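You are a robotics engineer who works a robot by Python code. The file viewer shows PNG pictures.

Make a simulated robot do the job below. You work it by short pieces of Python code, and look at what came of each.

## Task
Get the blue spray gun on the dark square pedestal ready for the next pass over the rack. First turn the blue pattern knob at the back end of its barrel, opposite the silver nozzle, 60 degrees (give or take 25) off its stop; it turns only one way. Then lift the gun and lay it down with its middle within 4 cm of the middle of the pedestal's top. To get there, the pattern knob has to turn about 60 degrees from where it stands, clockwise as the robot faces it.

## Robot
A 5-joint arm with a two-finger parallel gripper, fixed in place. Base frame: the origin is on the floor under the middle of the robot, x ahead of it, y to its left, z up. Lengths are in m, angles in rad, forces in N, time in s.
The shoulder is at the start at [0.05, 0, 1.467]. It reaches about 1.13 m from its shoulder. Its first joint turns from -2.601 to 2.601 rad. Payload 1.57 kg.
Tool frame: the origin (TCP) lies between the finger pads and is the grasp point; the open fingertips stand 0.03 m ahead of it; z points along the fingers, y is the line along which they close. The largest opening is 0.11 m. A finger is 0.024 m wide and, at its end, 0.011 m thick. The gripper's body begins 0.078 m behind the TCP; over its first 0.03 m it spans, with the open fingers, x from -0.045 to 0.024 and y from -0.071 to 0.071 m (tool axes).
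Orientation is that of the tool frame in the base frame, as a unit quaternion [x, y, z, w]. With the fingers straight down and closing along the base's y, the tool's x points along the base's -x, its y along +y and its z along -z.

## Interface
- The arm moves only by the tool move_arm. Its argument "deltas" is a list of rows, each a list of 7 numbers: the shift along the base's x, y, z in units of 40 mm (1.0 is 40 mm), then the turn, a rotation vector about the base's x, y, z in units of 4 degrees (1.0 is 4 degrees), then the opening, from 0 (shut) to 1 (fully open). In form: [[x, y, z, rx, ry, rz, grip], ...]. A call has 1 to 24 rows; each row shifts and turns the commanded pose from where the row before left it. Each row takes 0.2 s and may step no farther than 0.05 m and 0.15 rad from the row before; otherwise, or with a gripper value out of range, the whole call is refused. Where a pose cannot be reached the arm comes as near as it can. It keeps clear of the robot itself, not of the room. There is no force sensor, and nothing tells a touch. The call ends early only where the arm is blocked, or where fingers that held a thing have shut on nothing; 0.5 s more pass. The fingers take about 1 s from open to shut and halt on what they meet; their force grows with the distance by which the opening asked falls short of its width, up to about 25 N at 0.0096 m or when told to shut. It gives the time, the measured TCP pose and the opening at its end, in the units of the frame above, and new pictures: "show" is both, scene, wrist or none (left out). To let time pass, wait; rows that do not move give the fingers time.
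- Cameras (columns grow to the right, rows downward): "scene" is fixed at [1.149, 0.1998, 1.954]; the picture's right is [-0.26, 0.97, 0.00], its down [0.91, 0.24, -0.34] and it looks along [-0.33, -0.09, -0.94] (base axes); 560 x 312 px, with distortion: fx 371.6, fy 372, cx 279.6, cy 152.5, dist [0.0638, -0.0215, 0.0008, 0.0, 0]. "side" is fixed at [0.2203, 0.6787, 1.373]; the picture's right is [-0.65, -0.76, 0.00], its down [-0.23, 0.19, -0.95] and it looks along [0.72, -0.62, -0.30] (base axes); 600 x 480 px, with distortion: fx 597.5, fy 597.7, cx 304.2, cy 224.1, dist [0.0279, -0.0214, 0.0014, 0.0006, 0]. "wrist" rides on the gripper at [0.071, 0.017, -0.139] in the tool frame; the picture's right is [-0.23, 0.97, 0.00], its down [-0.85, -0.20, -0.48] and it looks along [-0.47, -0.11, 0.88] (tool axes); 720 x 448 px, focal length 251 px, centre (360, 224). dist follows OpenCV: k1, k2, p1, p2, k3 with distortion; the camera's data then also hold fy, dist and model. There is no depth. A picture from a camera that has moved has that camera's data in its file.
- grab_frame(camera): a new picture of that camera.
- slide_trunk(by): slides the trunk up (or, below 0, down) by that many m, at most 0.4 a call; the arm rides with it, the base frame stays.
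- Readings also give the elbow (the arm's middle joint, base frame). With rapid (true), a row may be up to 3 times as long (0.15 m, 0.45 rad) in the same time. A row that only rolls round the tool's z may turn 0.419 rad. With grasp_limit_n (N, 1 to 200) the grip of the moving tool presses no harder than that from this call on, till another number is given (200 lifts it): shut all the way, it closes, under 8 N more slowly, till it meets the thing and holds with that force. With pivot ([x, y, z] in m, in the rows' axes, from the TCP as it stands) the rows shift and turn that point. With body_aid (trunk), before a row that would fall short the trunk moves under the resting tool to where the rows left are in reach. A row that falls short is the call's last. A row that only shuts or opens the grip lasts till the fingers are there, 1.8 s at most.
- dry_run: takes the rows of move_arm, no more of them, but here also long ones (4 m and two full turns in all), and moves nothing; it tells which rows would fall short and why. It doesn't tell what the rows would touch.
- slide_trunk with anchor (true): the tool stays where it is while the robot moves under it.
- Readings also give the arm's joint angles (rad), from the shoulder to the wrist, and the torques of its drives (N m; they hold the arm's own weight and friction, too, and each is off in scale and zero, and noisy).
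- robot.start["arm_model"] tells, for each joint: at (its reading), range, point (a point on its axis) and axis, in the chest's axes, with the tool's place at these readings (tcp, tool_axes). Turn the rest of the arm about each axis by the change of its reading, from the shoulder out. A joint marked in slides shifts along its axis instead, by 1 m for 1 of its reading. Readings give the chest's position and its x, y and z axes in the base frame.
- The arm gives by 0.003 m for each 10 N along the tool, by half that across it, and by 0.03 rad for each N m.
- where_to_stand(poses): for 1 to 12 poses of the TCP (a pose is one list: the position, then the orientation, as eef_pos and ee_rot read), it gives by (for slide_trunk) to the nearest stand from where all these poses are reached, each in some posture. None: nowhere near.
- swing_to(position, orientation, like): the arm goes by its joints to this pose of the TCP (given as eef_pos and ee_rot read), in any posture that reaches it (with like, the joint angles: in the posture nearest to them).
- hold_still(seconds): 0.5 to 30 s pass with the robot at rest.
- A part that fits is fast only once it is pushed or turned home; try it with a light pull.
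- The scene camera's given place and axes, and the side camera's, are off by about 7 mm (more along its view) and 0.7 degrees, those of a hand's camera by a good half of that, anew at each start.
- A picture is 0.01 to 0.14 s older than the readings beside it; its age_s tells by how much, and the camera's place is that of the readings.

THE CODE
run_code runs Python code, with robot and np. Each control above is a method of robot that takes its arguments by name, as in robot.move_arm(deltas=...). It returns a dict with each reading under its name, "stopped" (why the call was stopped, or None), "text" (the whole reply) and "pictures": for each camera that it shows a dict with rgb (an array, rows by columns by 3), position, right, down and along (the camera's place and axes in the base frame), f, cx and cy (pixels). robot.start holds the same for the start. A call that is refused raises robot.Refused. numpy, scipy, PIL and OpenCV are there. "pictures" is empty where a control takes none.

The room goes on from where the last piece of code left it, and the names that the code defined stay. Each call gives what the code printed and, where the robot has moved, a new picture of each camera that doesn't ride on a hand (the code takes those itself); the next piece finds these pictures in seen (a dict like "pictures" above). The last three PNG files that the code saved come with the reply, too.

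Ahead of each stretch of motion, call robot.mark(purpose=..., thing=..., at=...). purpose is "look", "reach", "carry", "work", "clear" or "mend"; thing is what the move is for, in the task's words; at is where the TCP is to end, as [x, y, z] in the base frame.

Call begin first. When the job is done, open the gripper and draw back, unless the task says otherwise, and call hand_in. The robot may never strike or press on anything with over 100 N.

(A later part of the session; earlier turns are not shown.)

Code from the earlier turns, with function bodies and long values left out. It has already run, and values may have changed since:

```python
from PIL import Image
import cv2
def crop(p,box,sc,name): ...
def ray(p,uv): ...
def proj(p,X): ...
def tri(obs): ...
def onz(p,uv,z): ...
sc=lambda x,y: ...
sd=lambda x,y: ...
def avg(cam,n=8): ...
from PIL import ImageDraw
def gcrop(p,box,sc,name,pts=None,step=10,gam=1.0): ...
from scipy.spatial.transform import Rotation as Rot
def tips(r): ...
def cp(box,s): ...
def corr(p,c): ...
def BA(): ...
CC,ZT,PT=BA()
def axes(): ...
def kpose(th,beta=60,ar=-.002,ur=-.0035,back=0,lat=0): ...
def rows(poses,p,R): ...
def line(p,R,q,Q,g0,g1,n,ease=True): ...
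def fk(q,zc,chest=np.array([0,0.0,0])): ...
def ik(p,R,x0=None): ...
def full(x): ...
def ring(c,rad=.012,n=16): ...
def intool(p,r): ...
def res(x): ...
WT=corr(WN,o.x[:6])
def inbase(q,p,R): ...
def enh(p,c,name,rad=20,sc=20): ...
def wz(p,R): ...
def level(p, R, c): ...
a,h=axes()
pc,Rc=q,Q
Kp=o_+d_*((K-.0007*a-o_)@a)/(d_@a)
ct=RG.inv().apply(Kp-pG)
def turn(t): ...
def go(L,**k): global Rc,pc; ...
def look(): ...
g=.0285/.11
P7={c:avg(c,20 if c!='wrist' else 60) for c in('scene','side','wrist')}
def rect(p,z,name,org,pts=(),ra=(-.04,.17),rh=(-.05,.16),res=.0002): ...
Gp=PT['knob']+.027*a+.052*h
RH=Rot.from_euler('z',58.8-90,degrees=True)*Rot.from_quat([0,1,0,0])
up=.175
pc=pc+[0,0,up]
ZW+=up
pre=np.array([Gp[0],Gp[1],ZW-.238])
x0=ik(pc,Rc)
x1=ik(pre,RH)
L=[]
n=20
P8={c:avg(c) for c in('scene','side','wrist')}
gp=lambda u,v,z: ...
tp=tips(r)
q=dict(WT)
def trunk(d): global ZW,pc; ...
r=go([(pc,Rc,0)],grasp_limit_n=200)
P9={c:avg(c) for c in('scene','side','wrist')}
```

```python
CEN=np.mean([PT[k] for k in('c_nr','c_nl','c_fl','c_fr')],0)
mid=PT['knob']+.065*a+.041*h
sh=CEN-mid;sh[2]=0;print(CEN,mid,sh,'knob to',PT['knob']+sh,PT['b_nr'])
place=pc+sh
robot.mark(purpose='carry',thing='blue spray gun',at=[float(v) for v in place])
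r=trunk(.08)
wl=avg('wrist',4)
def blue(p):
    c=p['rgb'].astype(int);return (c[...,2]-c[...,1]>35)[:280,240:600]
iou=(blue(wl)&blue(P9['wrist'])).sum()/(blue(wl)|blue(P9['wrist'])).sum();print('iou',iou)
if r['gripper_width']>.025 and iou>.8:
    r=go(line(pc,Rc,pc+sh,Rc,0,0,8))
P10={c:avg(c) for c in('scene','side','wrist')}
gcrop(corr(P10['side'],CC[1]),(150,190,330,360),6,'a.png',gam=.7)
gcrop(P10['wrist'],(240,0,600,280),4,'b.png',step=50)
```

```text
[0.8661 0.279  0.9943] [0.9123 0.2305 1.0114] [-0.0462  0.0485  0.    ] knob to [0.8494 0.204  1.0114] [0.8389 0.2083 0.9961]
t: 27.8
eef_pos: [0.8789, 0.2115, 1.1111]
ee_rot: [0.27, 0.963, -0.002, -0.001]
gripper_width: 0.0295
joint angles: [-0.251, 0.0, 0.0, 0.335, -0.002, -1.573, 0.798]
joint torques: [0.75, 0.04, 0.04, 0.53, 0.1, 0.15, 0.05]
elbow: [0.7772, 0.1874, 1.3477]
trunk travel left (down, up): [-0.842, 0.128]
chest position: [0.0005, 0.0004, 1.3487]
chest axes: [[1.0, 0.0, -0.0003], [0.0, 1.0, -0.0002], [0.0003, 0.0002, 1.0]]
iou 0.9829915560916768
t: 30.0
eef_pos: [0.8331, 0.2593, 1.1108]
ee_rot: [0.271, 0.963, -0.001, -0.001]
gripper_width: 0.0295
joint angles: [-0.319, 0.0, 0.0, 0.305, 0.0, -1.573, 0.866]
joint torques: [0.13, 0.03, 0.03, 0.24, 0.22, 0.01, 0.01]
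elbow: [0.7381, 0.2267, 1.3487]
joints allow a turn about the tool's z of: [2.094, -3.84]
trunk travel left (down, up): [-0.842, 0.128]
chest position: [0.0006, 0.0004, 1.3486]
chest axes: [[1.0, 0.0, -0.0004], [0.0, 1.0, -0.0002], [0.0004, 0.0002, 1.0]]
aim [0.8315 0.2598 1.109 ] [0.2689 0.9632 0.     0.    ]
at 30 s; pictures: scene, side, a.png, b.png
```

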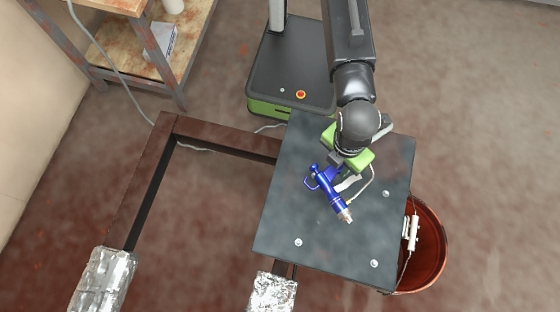

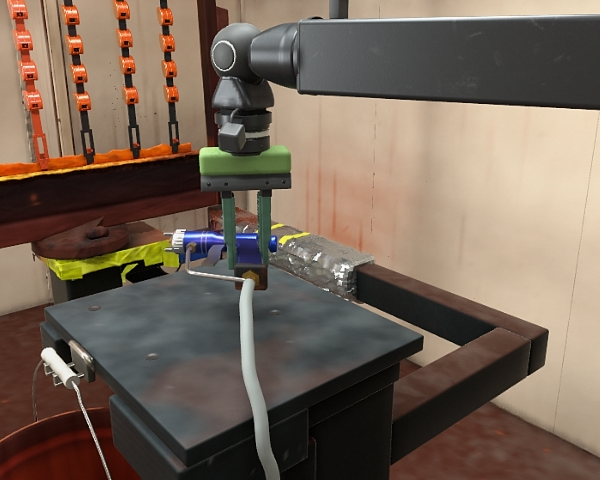

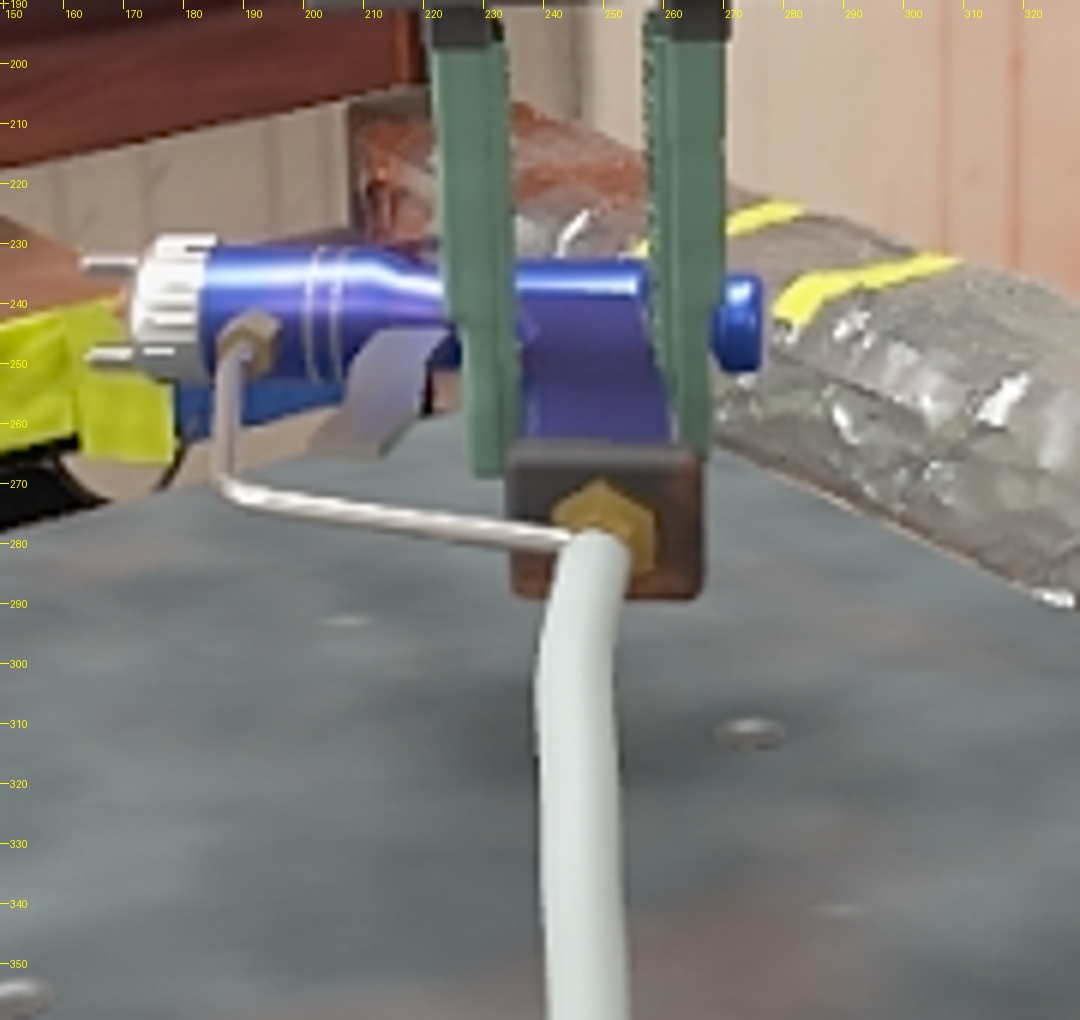

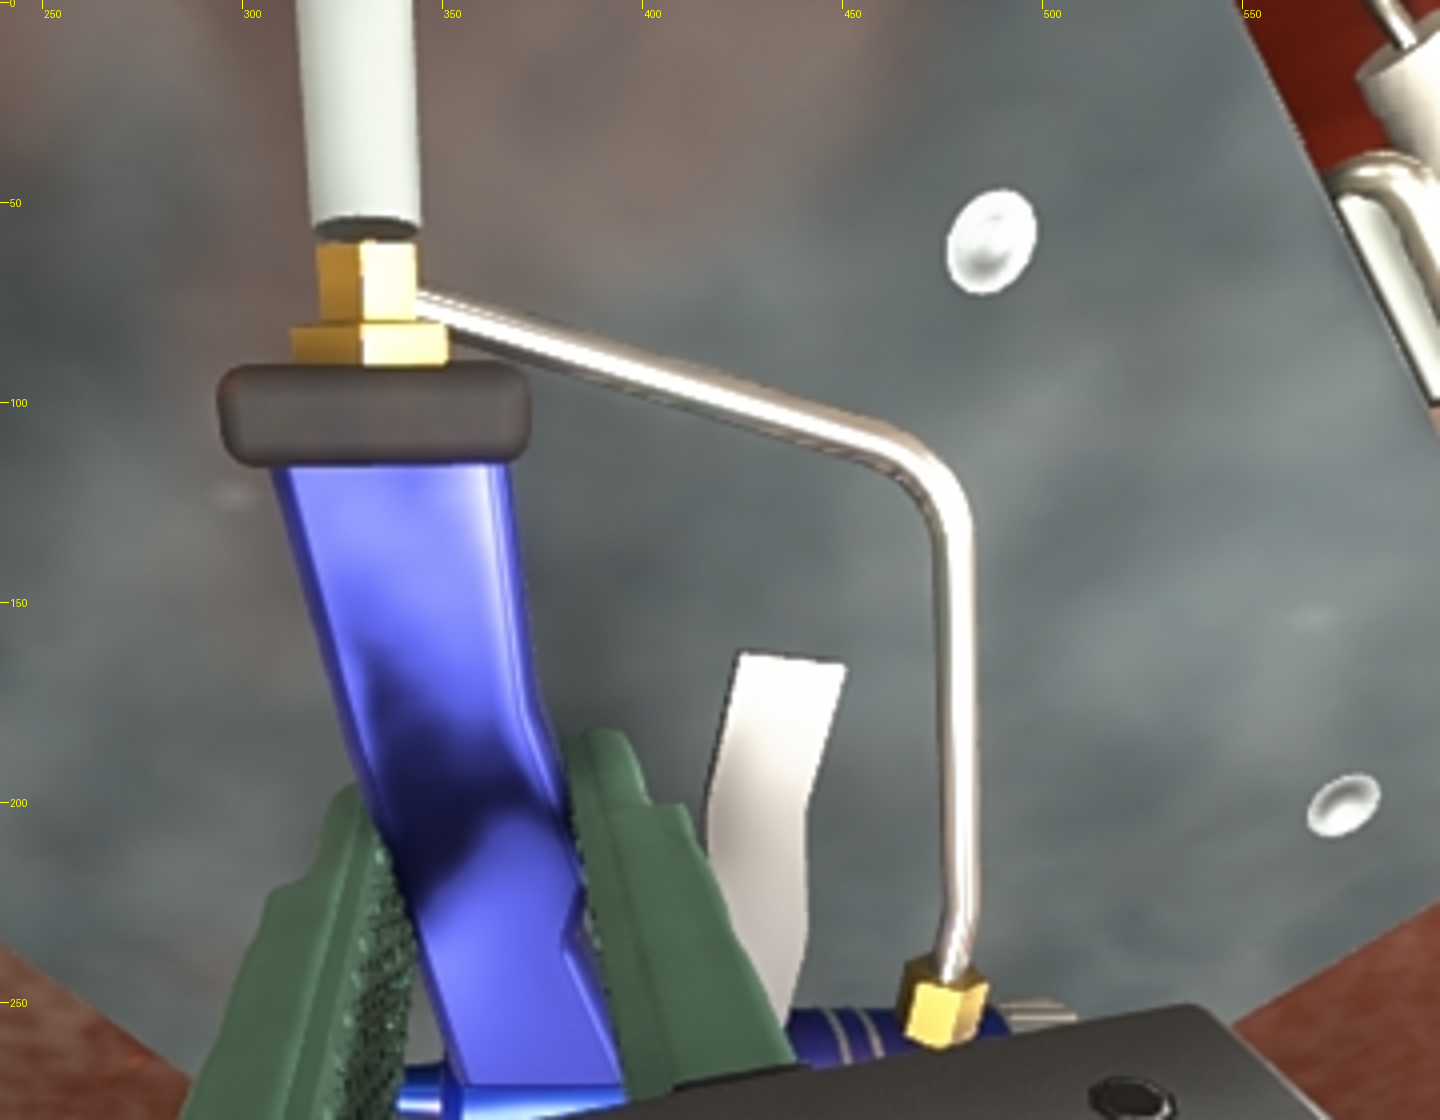

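```python
r=trunk(-.081)
P11={c:avg(c) for c in('scene','side','wrist')}
gp_=[PT[k]+sh for k in('knob','horn','trig1','trig2','h1')]
gcrop(corr(P11['side'],CC[1]),(150,250,310,370),8,'a.png',gp_,gam=.7)
gcrop(P11['wrist'],(240,0,600,280),4,'b.png',step=50)
```

```text
t: 31.6
eef_pos: [0.833, 0.258, 1.029]
ee_rot: [0.27, 0.963, 0.002, -0.002]
gripper_width: 0.0295
joint angles: [-0.318, 0.0, 0.0, 0.304, 0.005, -1.573, 0.864]
joint torques: [0.1, 0.03, 0.02, 0.01, -0.15, 0.36, 0.05]
elbow: [0.7369, 0.2295, 1.2656]
trunk travel left (down, up): [-0.761, 0.209]
chest position: [0.0013, 0.0009, 1.2677]
chest axes: [[1.0, 0.0, -0.0004], [0.0, 1.0, -0.0002], [0.0004, 0.0002, 1.0]]
at 32 s; pictures: scene, side, a.png, b.png
```

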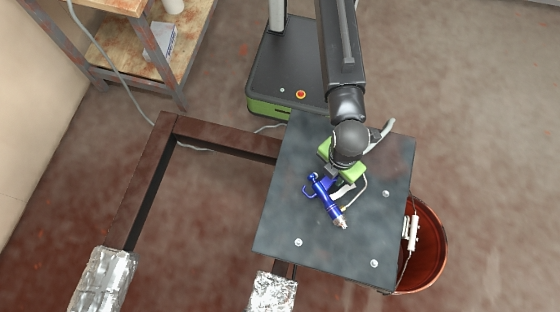

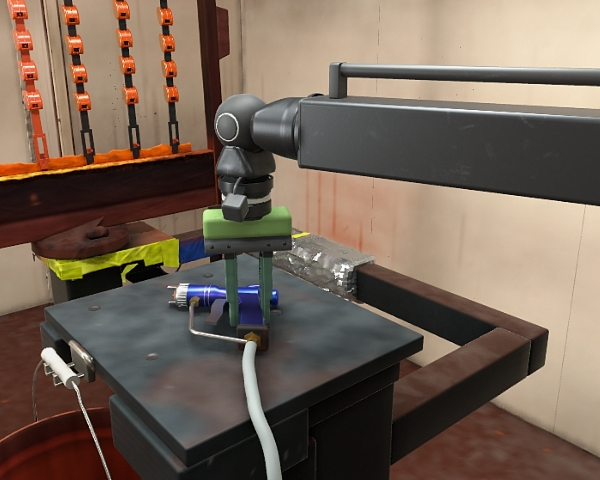

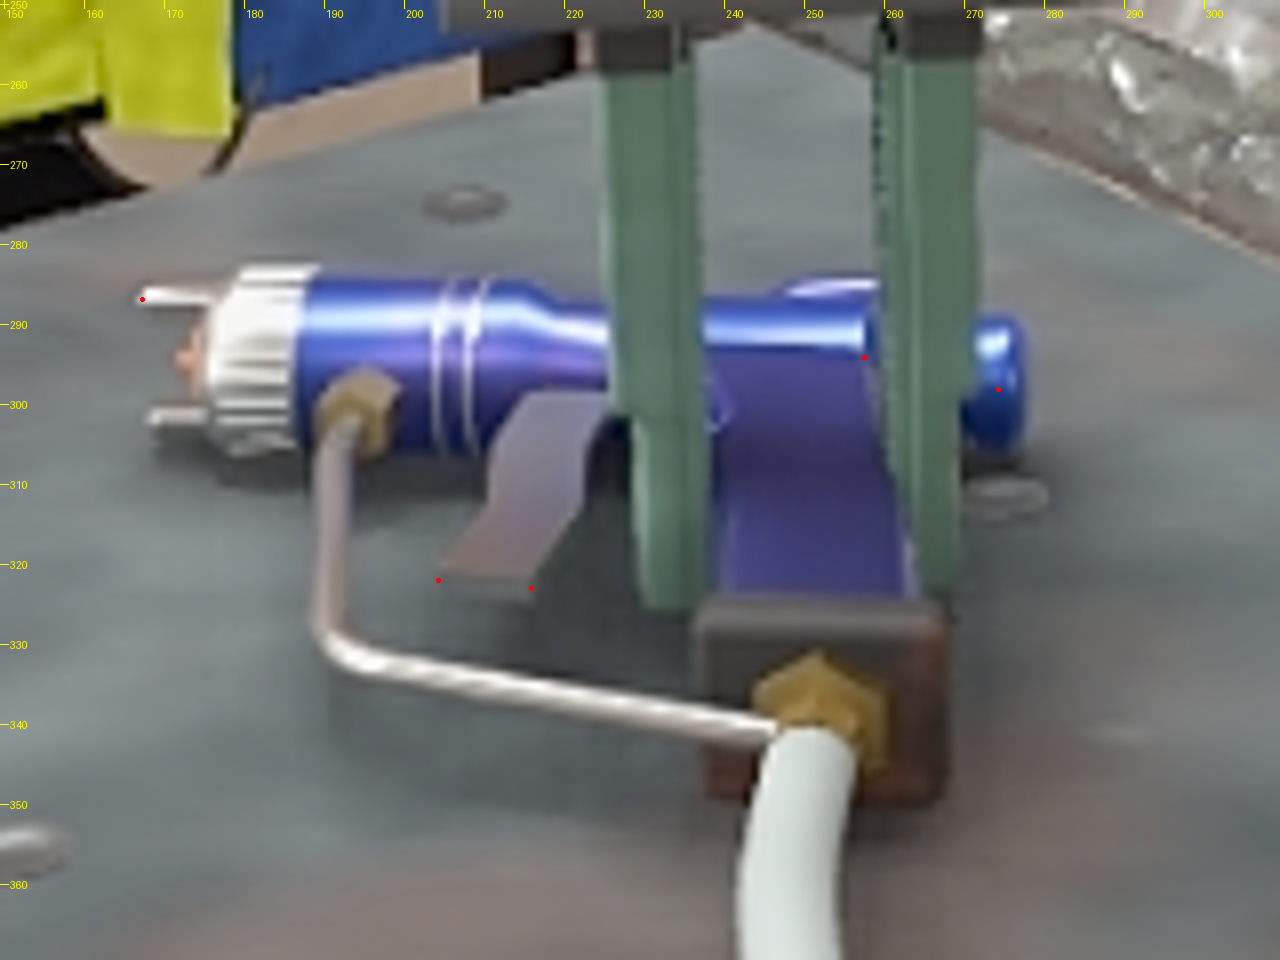

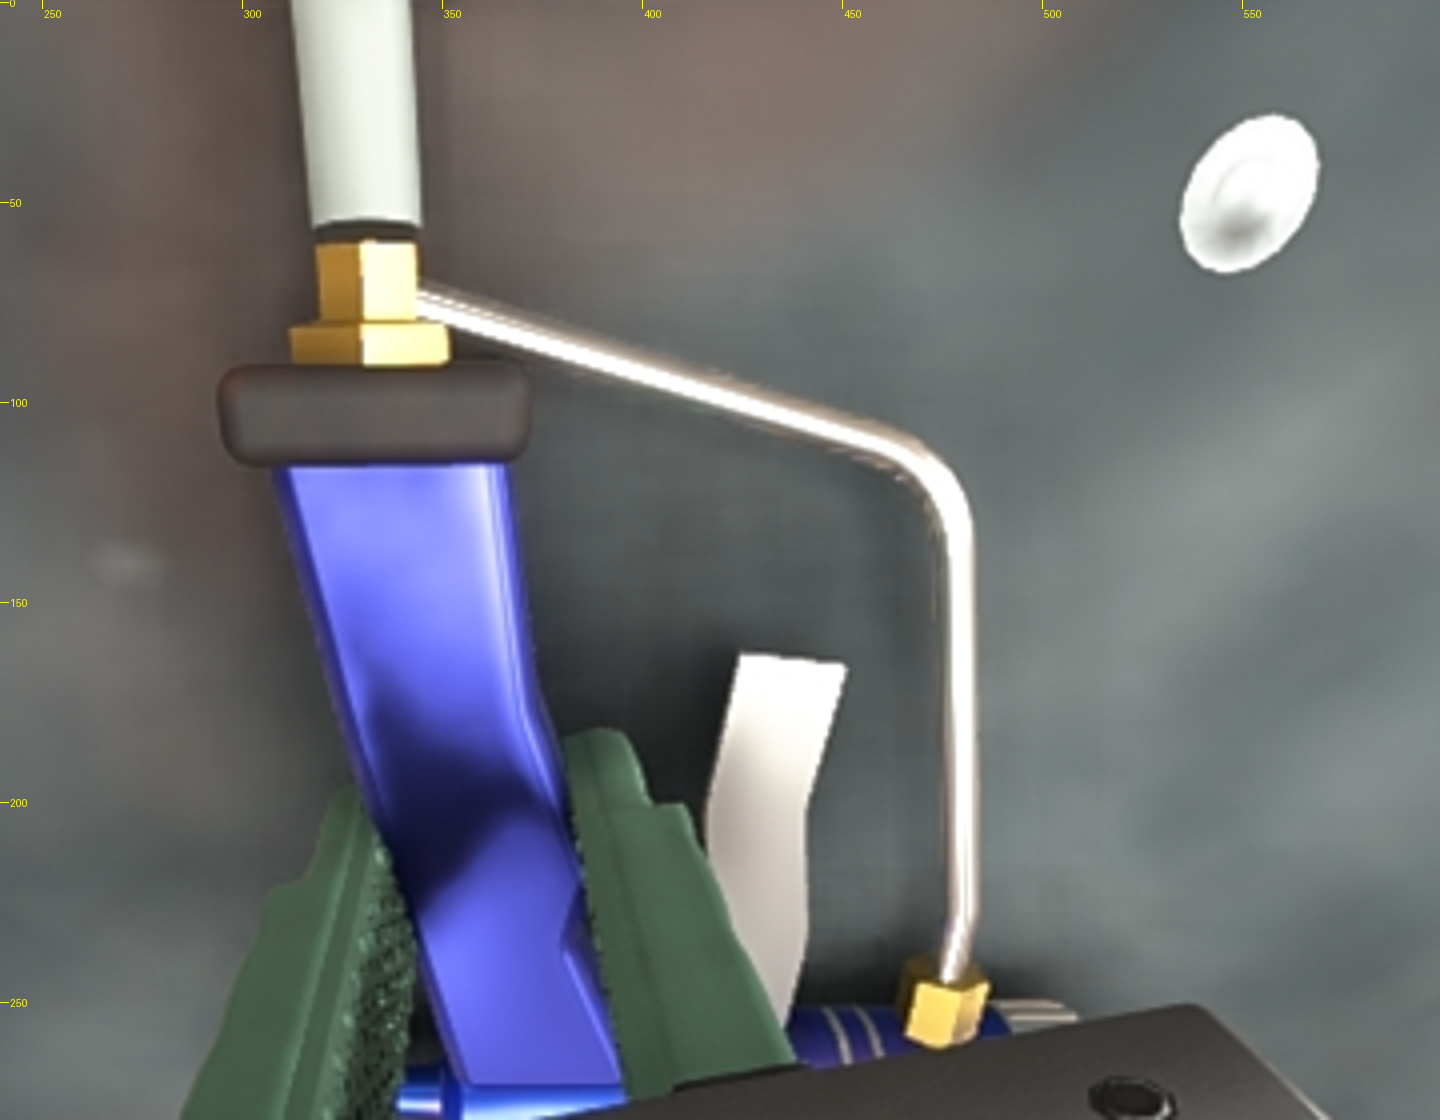

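```python
robot.mark(purpose='clear',thing='blue spray gun',at=[float(v) for v in pc+[0,0,.17]])
r=go([(pc,Rc,.039/.11)])
assert r['gripper_width']>.035
r=trunk(.17)
P12={c:avg(c) for c in('scene','side','wrist')}
org=PT['knob']+sh
rect(corr(P12['scene'],CC[0]),1.015,'a.png',org,[CEN])
gcrop(corr(P12['side'],CC[1]),(150,250,310,370),8,'b.png',gp_,gam=.7)
Image.fromarray(P12['wrist']['rgb']).save('c.png')
```

```text
t: 32.6
eef_pos: [0.8327, 0.2589, 1.0268]
ee_rot: [0.27, 0.963, 0.002, -0.002]
gripper_width: 0.0396
joint angles: [-0.318, 0.0, 0.0, 0.305, 0.005, -1.573, 0.864]
joint torques: [-0.4, 0.03, 0.02, -0.14, 0.01, 0.07, 0.02]
elbow: [0.7371, 0.2274, 1.2659]
joints allow a turn about the tool's z of: [2.094, -3.84]
trunk travel left (down, up): [-0.761, 0.209]
chest position: [-0.001, -0.0001, 1.2658]
chest axes: [[1.0, 0.0, 0.0002], [0.0, 1.0, 0.0], [-0.0002, 0.0, 1.0]]
aim [0.8315 0.2598 1.028 ] [0.2689 0.9632 0.     0.    ]
t: 35.0
eef_pos: [0.8318, 0.2586, 1.1971]
ee_rot: [0.27, 0.963, 0.001, -0.001]
gripper_width: 0.0396
joint angles: [-0.318, 0.0, 0.0, 0.304, 0.003, -1.573, 0.864]
joint torques: [-0.3, 0.04, 0.02, -0.21, 0.04, 0.03, 0.0]
elbow: [0.7374, 0.2248, 1.4375]
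trunk travel left (down, up): [-0.931, 0.039]
chest position: [-0.0002, 0.0001, 1.4358]
chest axes: [[1.0, 0.0, 0.0001], [0.0, 1.0, 0.0], [-0.0001, 0.0, 1.0]]
at 35 s; pictures: scene, side, a.png, b.png, c.png
```

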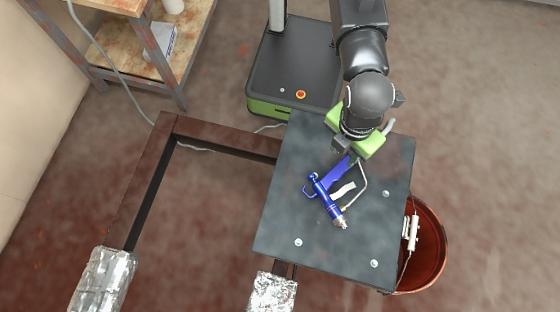

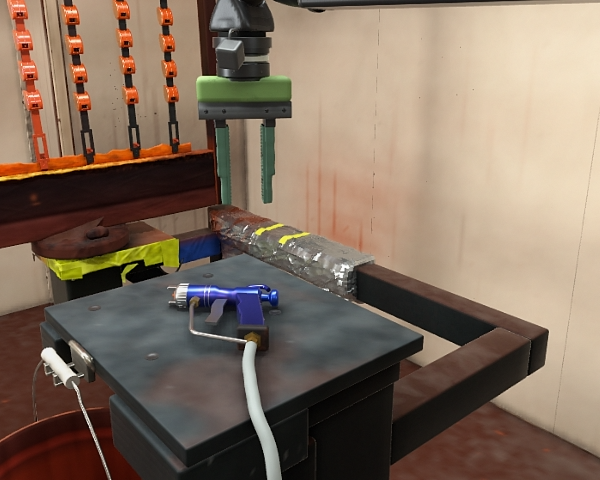

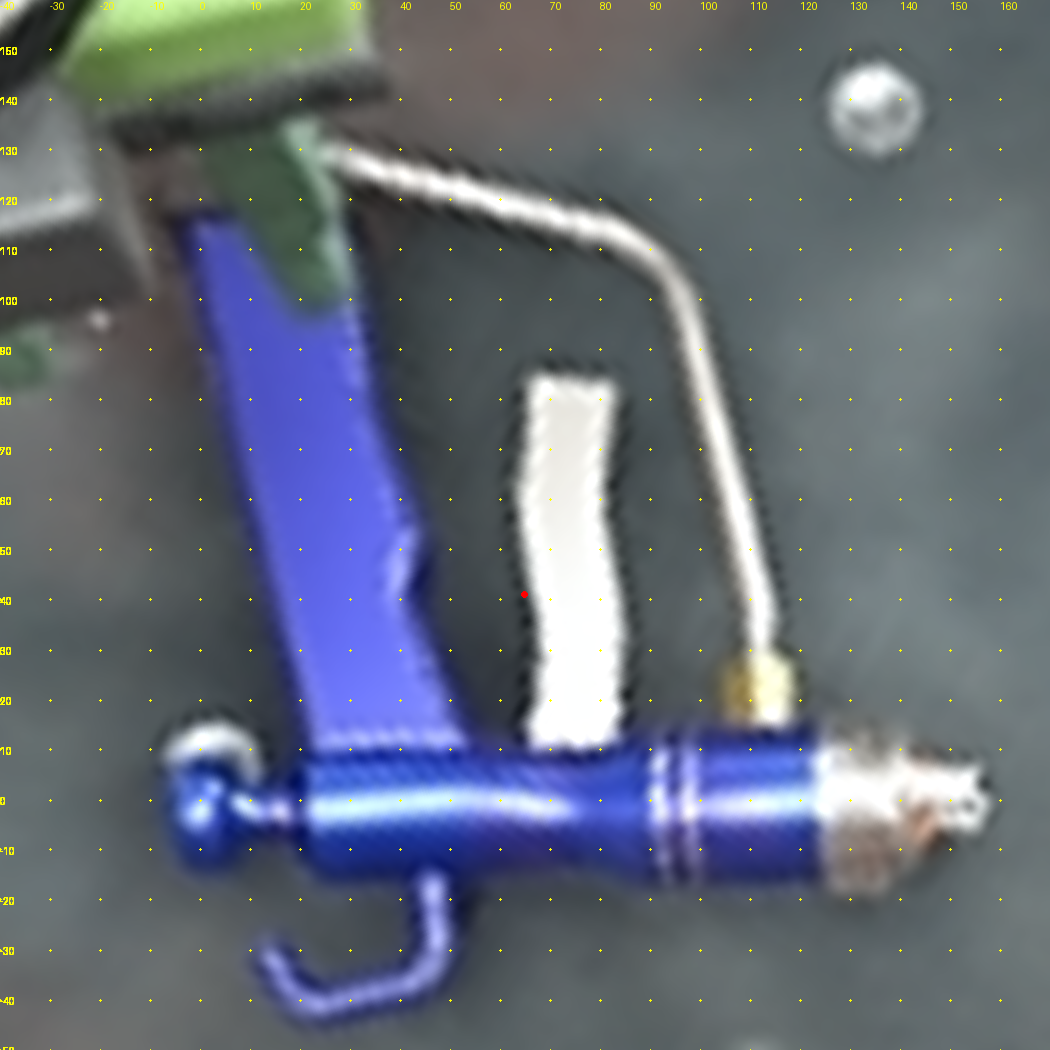

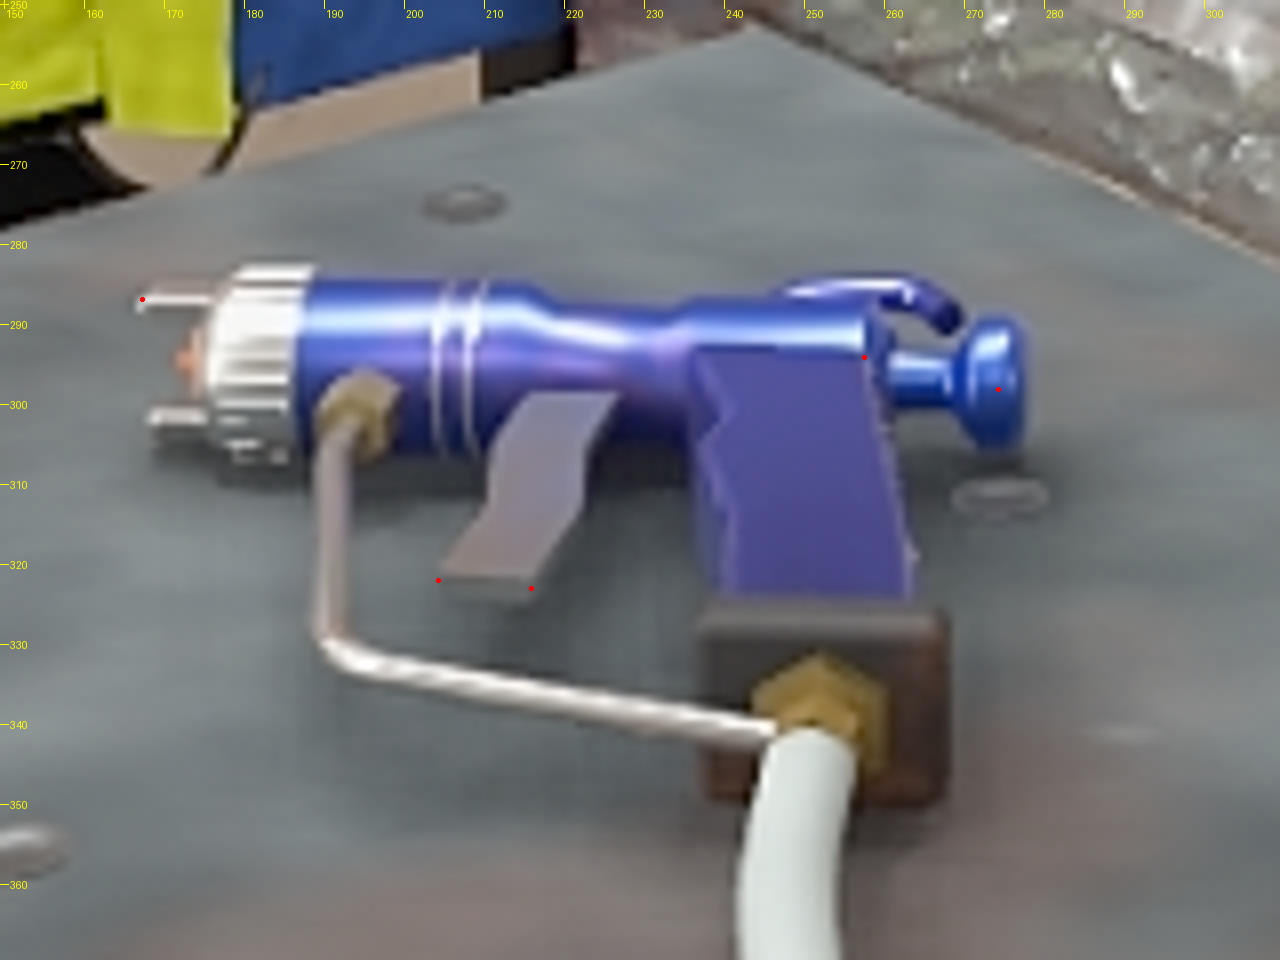

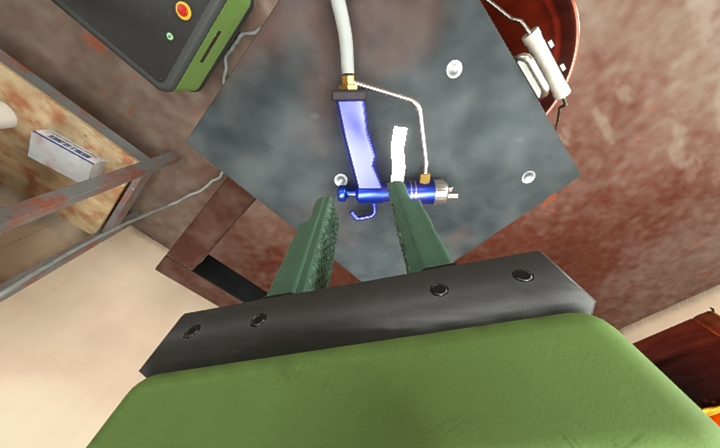

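Request:
hand_in()

```text
Handed in.
```

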